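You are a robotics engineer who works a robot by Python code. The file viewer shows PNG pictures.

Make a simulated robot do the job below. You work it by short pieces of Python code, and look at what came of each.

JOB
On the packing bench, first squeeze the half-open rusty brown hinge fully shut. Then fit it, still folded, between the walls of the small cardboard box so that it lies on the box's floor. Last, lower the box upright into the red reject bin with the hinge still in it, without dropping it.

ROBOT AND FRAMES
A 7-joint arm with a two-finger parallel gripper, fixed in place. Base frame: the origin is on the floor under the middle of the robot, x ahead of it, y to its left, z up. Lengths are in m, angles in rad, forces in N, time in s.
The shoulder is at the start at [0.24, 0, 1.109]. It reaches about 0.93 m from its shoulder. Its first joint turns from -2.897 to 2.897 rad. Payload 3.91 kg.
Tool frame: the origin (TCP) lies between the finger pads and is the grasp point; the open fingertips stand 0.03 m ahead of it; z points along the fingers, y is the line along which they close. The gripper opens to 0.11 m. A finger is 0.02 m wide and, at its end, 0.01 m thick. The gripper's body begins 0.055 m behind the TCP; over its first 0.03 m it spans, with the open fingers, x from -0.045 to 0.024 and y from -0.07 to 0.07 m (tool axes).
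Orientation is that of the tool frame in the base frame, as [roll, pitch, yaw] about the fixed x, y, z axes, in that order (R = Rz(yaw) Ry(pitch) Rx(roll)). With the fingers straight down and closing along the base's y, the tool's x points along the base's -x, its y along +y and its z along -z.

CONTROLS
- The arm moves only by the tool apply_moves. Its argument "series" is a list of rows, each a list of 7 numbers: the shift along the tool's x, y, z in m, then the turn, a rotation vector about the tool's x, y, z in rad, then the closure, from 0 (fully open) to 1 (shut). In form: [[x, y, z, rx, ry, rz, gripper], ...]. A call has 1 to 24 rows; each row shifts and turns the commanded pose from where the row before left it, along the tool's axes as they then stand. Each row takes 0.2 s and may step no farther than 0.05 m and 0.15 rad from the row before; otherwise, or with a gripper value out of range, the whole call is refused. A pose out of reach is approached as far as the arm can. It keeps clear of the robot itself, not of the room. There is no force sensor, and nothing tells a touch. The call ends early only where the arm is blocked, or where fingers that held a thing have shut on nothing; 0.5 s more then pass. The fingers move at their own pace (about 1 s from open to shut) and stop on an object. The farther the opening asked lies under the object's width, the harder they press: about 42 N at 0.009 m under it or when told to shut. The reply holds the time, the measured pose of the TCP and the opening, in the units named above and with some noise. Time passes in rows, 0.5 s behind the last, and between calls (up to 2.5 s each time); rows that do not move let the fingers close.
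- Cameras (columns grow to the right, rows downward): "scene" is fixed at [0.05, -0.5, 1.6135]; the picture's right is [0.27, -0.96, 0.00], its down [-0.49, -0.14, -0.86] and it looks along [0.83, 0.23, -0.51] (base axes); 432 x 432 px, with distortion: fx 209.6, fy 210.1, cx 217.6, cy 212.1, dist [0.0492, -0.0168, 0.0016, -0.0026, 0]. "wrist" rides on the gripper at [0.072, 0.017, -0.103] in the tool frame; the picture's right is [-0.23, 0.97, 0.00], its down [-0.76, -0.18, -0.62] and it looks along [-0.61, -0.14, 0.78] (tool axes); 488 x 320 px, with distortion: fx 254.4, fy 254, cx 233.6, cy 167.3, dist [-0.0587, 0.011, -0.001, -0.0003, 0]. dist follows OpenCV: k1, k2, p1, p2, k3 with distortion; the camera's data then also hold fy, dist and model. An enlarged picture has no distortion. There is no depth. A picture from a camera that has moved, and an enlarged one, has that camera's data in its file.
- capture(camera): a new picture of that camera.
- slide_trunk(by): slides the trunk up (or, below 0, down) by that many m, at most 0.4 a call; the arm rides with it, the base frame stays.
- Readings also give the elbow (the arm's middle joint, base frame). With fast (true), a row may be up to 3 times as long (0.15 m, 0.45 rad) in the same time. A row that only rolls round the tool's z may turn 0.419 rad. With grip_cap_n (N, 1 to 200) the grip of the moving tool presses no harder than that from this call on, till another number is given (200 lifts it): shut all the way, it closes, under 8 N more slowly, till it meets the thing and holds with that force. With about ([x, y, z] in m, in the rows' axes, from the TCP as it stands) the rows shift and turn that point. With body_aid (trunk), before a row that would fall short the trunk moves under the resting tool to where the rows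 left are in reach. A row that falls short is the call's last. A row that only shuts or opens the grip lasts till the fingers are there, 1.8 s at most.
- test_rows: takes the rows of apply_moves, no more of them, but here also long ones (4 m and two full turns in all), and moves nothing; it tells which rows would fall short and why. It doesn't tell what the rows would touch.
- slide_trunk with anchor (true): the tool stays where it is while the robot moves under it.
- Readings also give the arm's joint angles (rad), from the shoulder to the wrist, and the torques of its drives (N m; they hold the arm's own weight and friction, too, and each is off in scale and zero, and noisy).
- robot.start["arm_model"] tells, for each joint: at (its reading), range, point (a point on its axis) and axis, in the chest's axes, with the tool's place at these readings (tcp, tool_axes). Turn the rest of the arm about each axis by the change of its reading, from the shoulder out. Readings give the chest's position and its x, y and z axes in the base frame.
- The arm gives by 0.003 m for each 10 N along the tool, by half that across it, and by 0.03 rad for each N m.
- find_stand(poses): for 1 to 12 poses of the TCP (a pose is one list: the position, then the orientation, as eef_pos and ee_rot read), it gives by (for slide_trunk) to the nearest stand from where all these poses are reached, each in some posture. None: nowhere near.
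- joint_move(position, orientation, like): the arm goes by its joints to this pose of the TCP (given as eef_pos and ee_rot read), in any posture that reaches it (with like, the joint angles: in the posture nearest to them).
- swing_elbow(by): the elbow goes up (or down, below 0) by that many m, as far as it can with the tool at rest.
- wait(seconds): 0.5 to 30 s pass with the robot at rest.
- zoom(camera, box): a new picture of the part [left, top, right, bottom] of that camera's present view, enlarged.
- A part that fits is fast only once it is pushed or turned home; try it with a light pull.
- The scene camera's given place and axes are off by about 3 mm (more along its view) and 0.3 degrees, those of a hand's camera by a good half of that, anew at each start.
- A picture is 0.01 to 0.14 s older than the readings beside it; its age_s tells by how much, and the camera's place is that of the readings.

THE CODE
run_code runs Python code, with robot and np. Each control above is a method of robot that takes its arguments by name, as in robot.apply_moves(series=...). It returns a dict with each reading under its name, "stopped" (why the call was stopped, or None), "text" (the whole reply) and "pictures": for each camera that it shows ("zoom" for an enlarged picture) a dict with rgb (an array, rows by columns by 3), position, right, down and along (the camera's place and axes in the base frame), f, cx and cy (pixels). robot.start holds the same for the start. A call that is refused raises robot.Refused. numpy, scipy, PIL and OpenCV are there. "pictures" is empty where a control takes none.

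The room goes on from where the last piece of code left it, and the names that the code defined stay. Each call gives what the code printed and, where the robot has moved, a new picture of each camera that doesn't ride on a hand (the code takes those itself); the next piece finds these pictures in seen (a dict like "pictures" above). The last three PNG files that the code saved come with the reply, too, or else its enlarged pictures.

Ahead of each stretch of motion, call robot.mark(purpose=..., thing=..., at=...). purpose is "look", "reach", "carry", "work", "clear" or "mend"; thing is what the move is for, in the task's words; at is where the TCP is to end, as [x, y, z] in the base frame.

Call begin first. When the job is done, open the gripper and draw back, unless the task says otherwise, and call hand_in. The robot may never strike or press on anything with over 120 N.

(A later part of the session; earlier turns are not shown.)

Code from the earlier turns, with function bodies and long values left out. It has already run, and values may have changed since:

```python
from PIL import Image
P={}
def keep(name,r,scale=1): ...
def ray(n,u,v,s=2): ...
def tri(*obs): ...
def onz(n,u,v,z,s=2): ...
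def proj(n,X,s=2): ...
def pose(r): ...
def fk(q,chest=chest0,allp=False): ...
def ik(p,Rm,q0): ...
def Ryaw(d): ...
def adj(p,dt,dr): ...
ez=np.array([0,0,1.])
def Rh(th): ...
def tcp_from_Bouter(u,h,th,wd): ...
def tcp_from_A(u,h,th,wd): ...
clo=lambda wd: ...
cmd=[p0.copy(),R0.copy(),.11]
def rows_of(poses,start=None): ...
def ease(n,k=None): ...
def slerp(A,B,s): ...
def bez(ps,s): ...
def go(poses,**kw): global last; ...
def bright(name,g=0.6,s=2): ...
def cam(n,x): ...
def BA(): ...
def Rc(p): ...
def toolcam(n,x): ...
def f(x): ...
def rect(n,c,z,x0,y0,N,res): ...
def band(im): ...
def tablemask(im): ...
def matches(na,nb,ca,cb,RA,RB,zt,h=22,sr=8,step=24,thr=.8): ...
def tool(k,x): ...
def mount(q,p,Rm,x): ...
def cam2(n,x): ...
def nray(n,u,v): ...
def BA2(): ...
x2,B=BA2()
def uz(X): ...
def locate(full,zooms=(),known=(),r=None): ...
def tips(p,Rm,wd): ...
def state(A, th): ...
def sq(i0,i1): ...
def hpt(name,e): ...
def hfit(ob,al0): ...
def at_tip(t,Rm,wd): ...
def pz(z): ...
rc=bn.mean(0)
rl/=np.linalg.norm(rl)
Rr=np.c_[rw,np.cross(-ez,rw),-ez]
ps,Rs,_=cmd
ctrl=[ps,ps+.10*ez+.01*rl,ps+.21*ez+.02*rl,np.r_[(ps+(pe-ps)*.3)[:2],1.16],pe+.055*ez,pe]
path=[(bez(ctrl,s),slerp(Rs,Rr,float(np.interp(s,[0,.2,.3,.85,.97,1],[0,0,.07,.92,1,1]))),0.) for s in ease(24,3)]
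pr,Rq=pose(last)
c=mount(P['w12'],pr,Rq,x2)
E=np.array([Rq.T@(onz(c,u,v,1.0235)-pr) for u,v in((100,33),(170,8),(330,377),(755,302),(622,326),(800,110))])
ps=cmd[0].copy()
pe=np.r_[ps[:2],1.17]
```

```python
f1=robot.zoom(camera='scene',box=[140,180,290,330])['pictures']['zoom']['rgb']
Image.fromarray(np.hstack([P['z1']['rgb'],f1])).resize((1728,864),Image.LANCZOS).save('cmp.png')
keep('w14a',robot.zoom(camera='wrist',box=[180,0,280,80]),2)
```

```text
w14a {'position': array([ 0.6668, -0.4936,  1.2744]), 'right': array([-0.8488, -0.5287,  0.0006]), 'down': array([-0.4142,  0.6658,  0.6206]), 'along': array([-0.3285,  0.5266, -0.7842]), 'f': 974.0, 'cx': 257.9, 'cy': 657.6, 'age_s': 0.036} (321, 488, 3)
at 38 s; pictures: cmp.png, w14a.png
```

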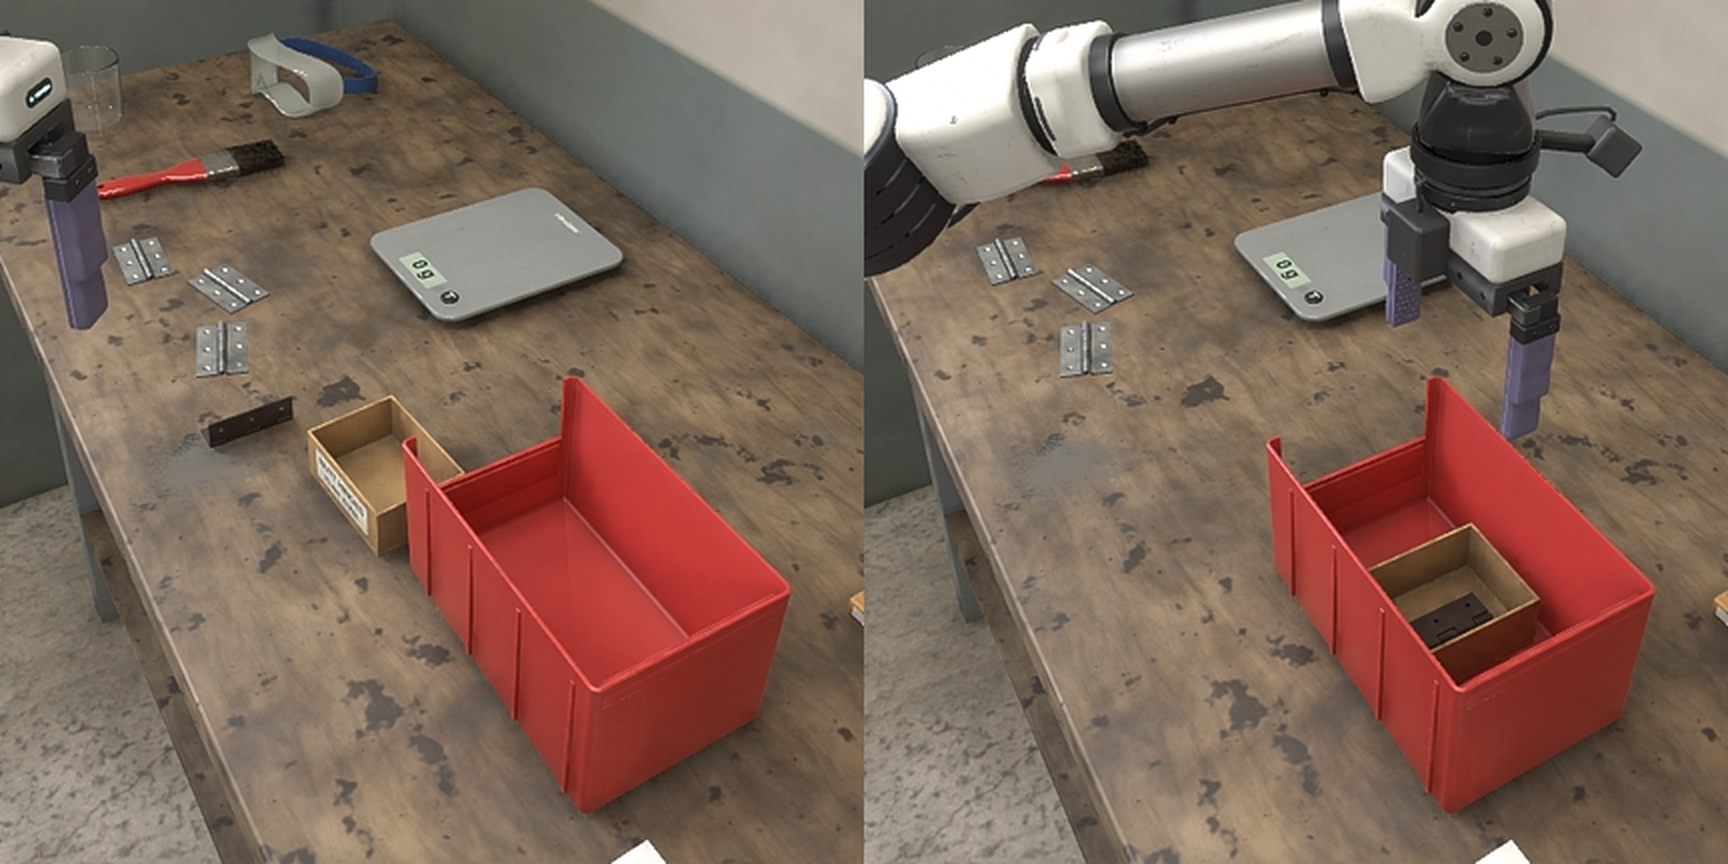

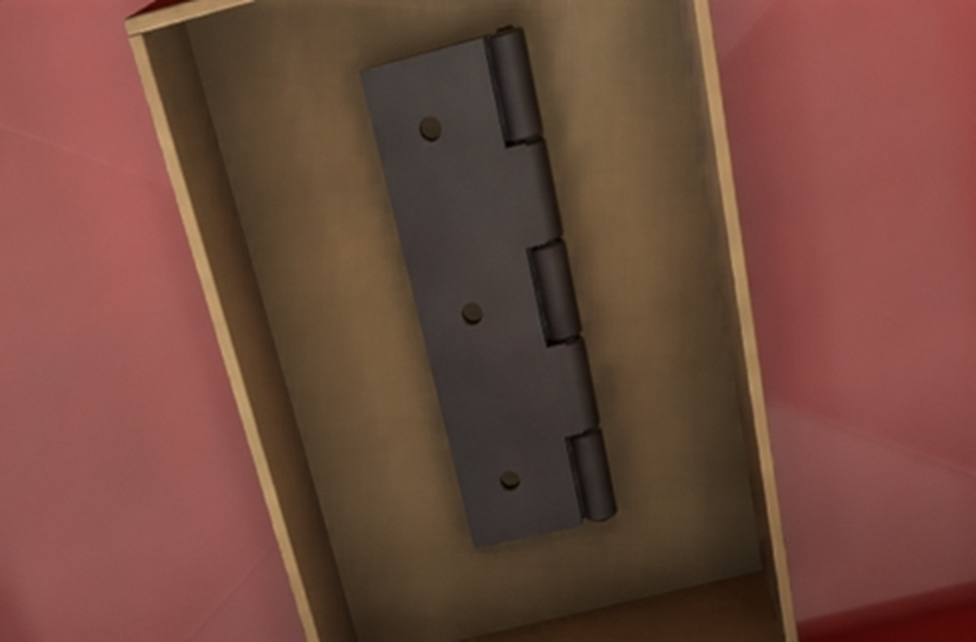

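Request:
hand_in()

```text
Handed in.
```

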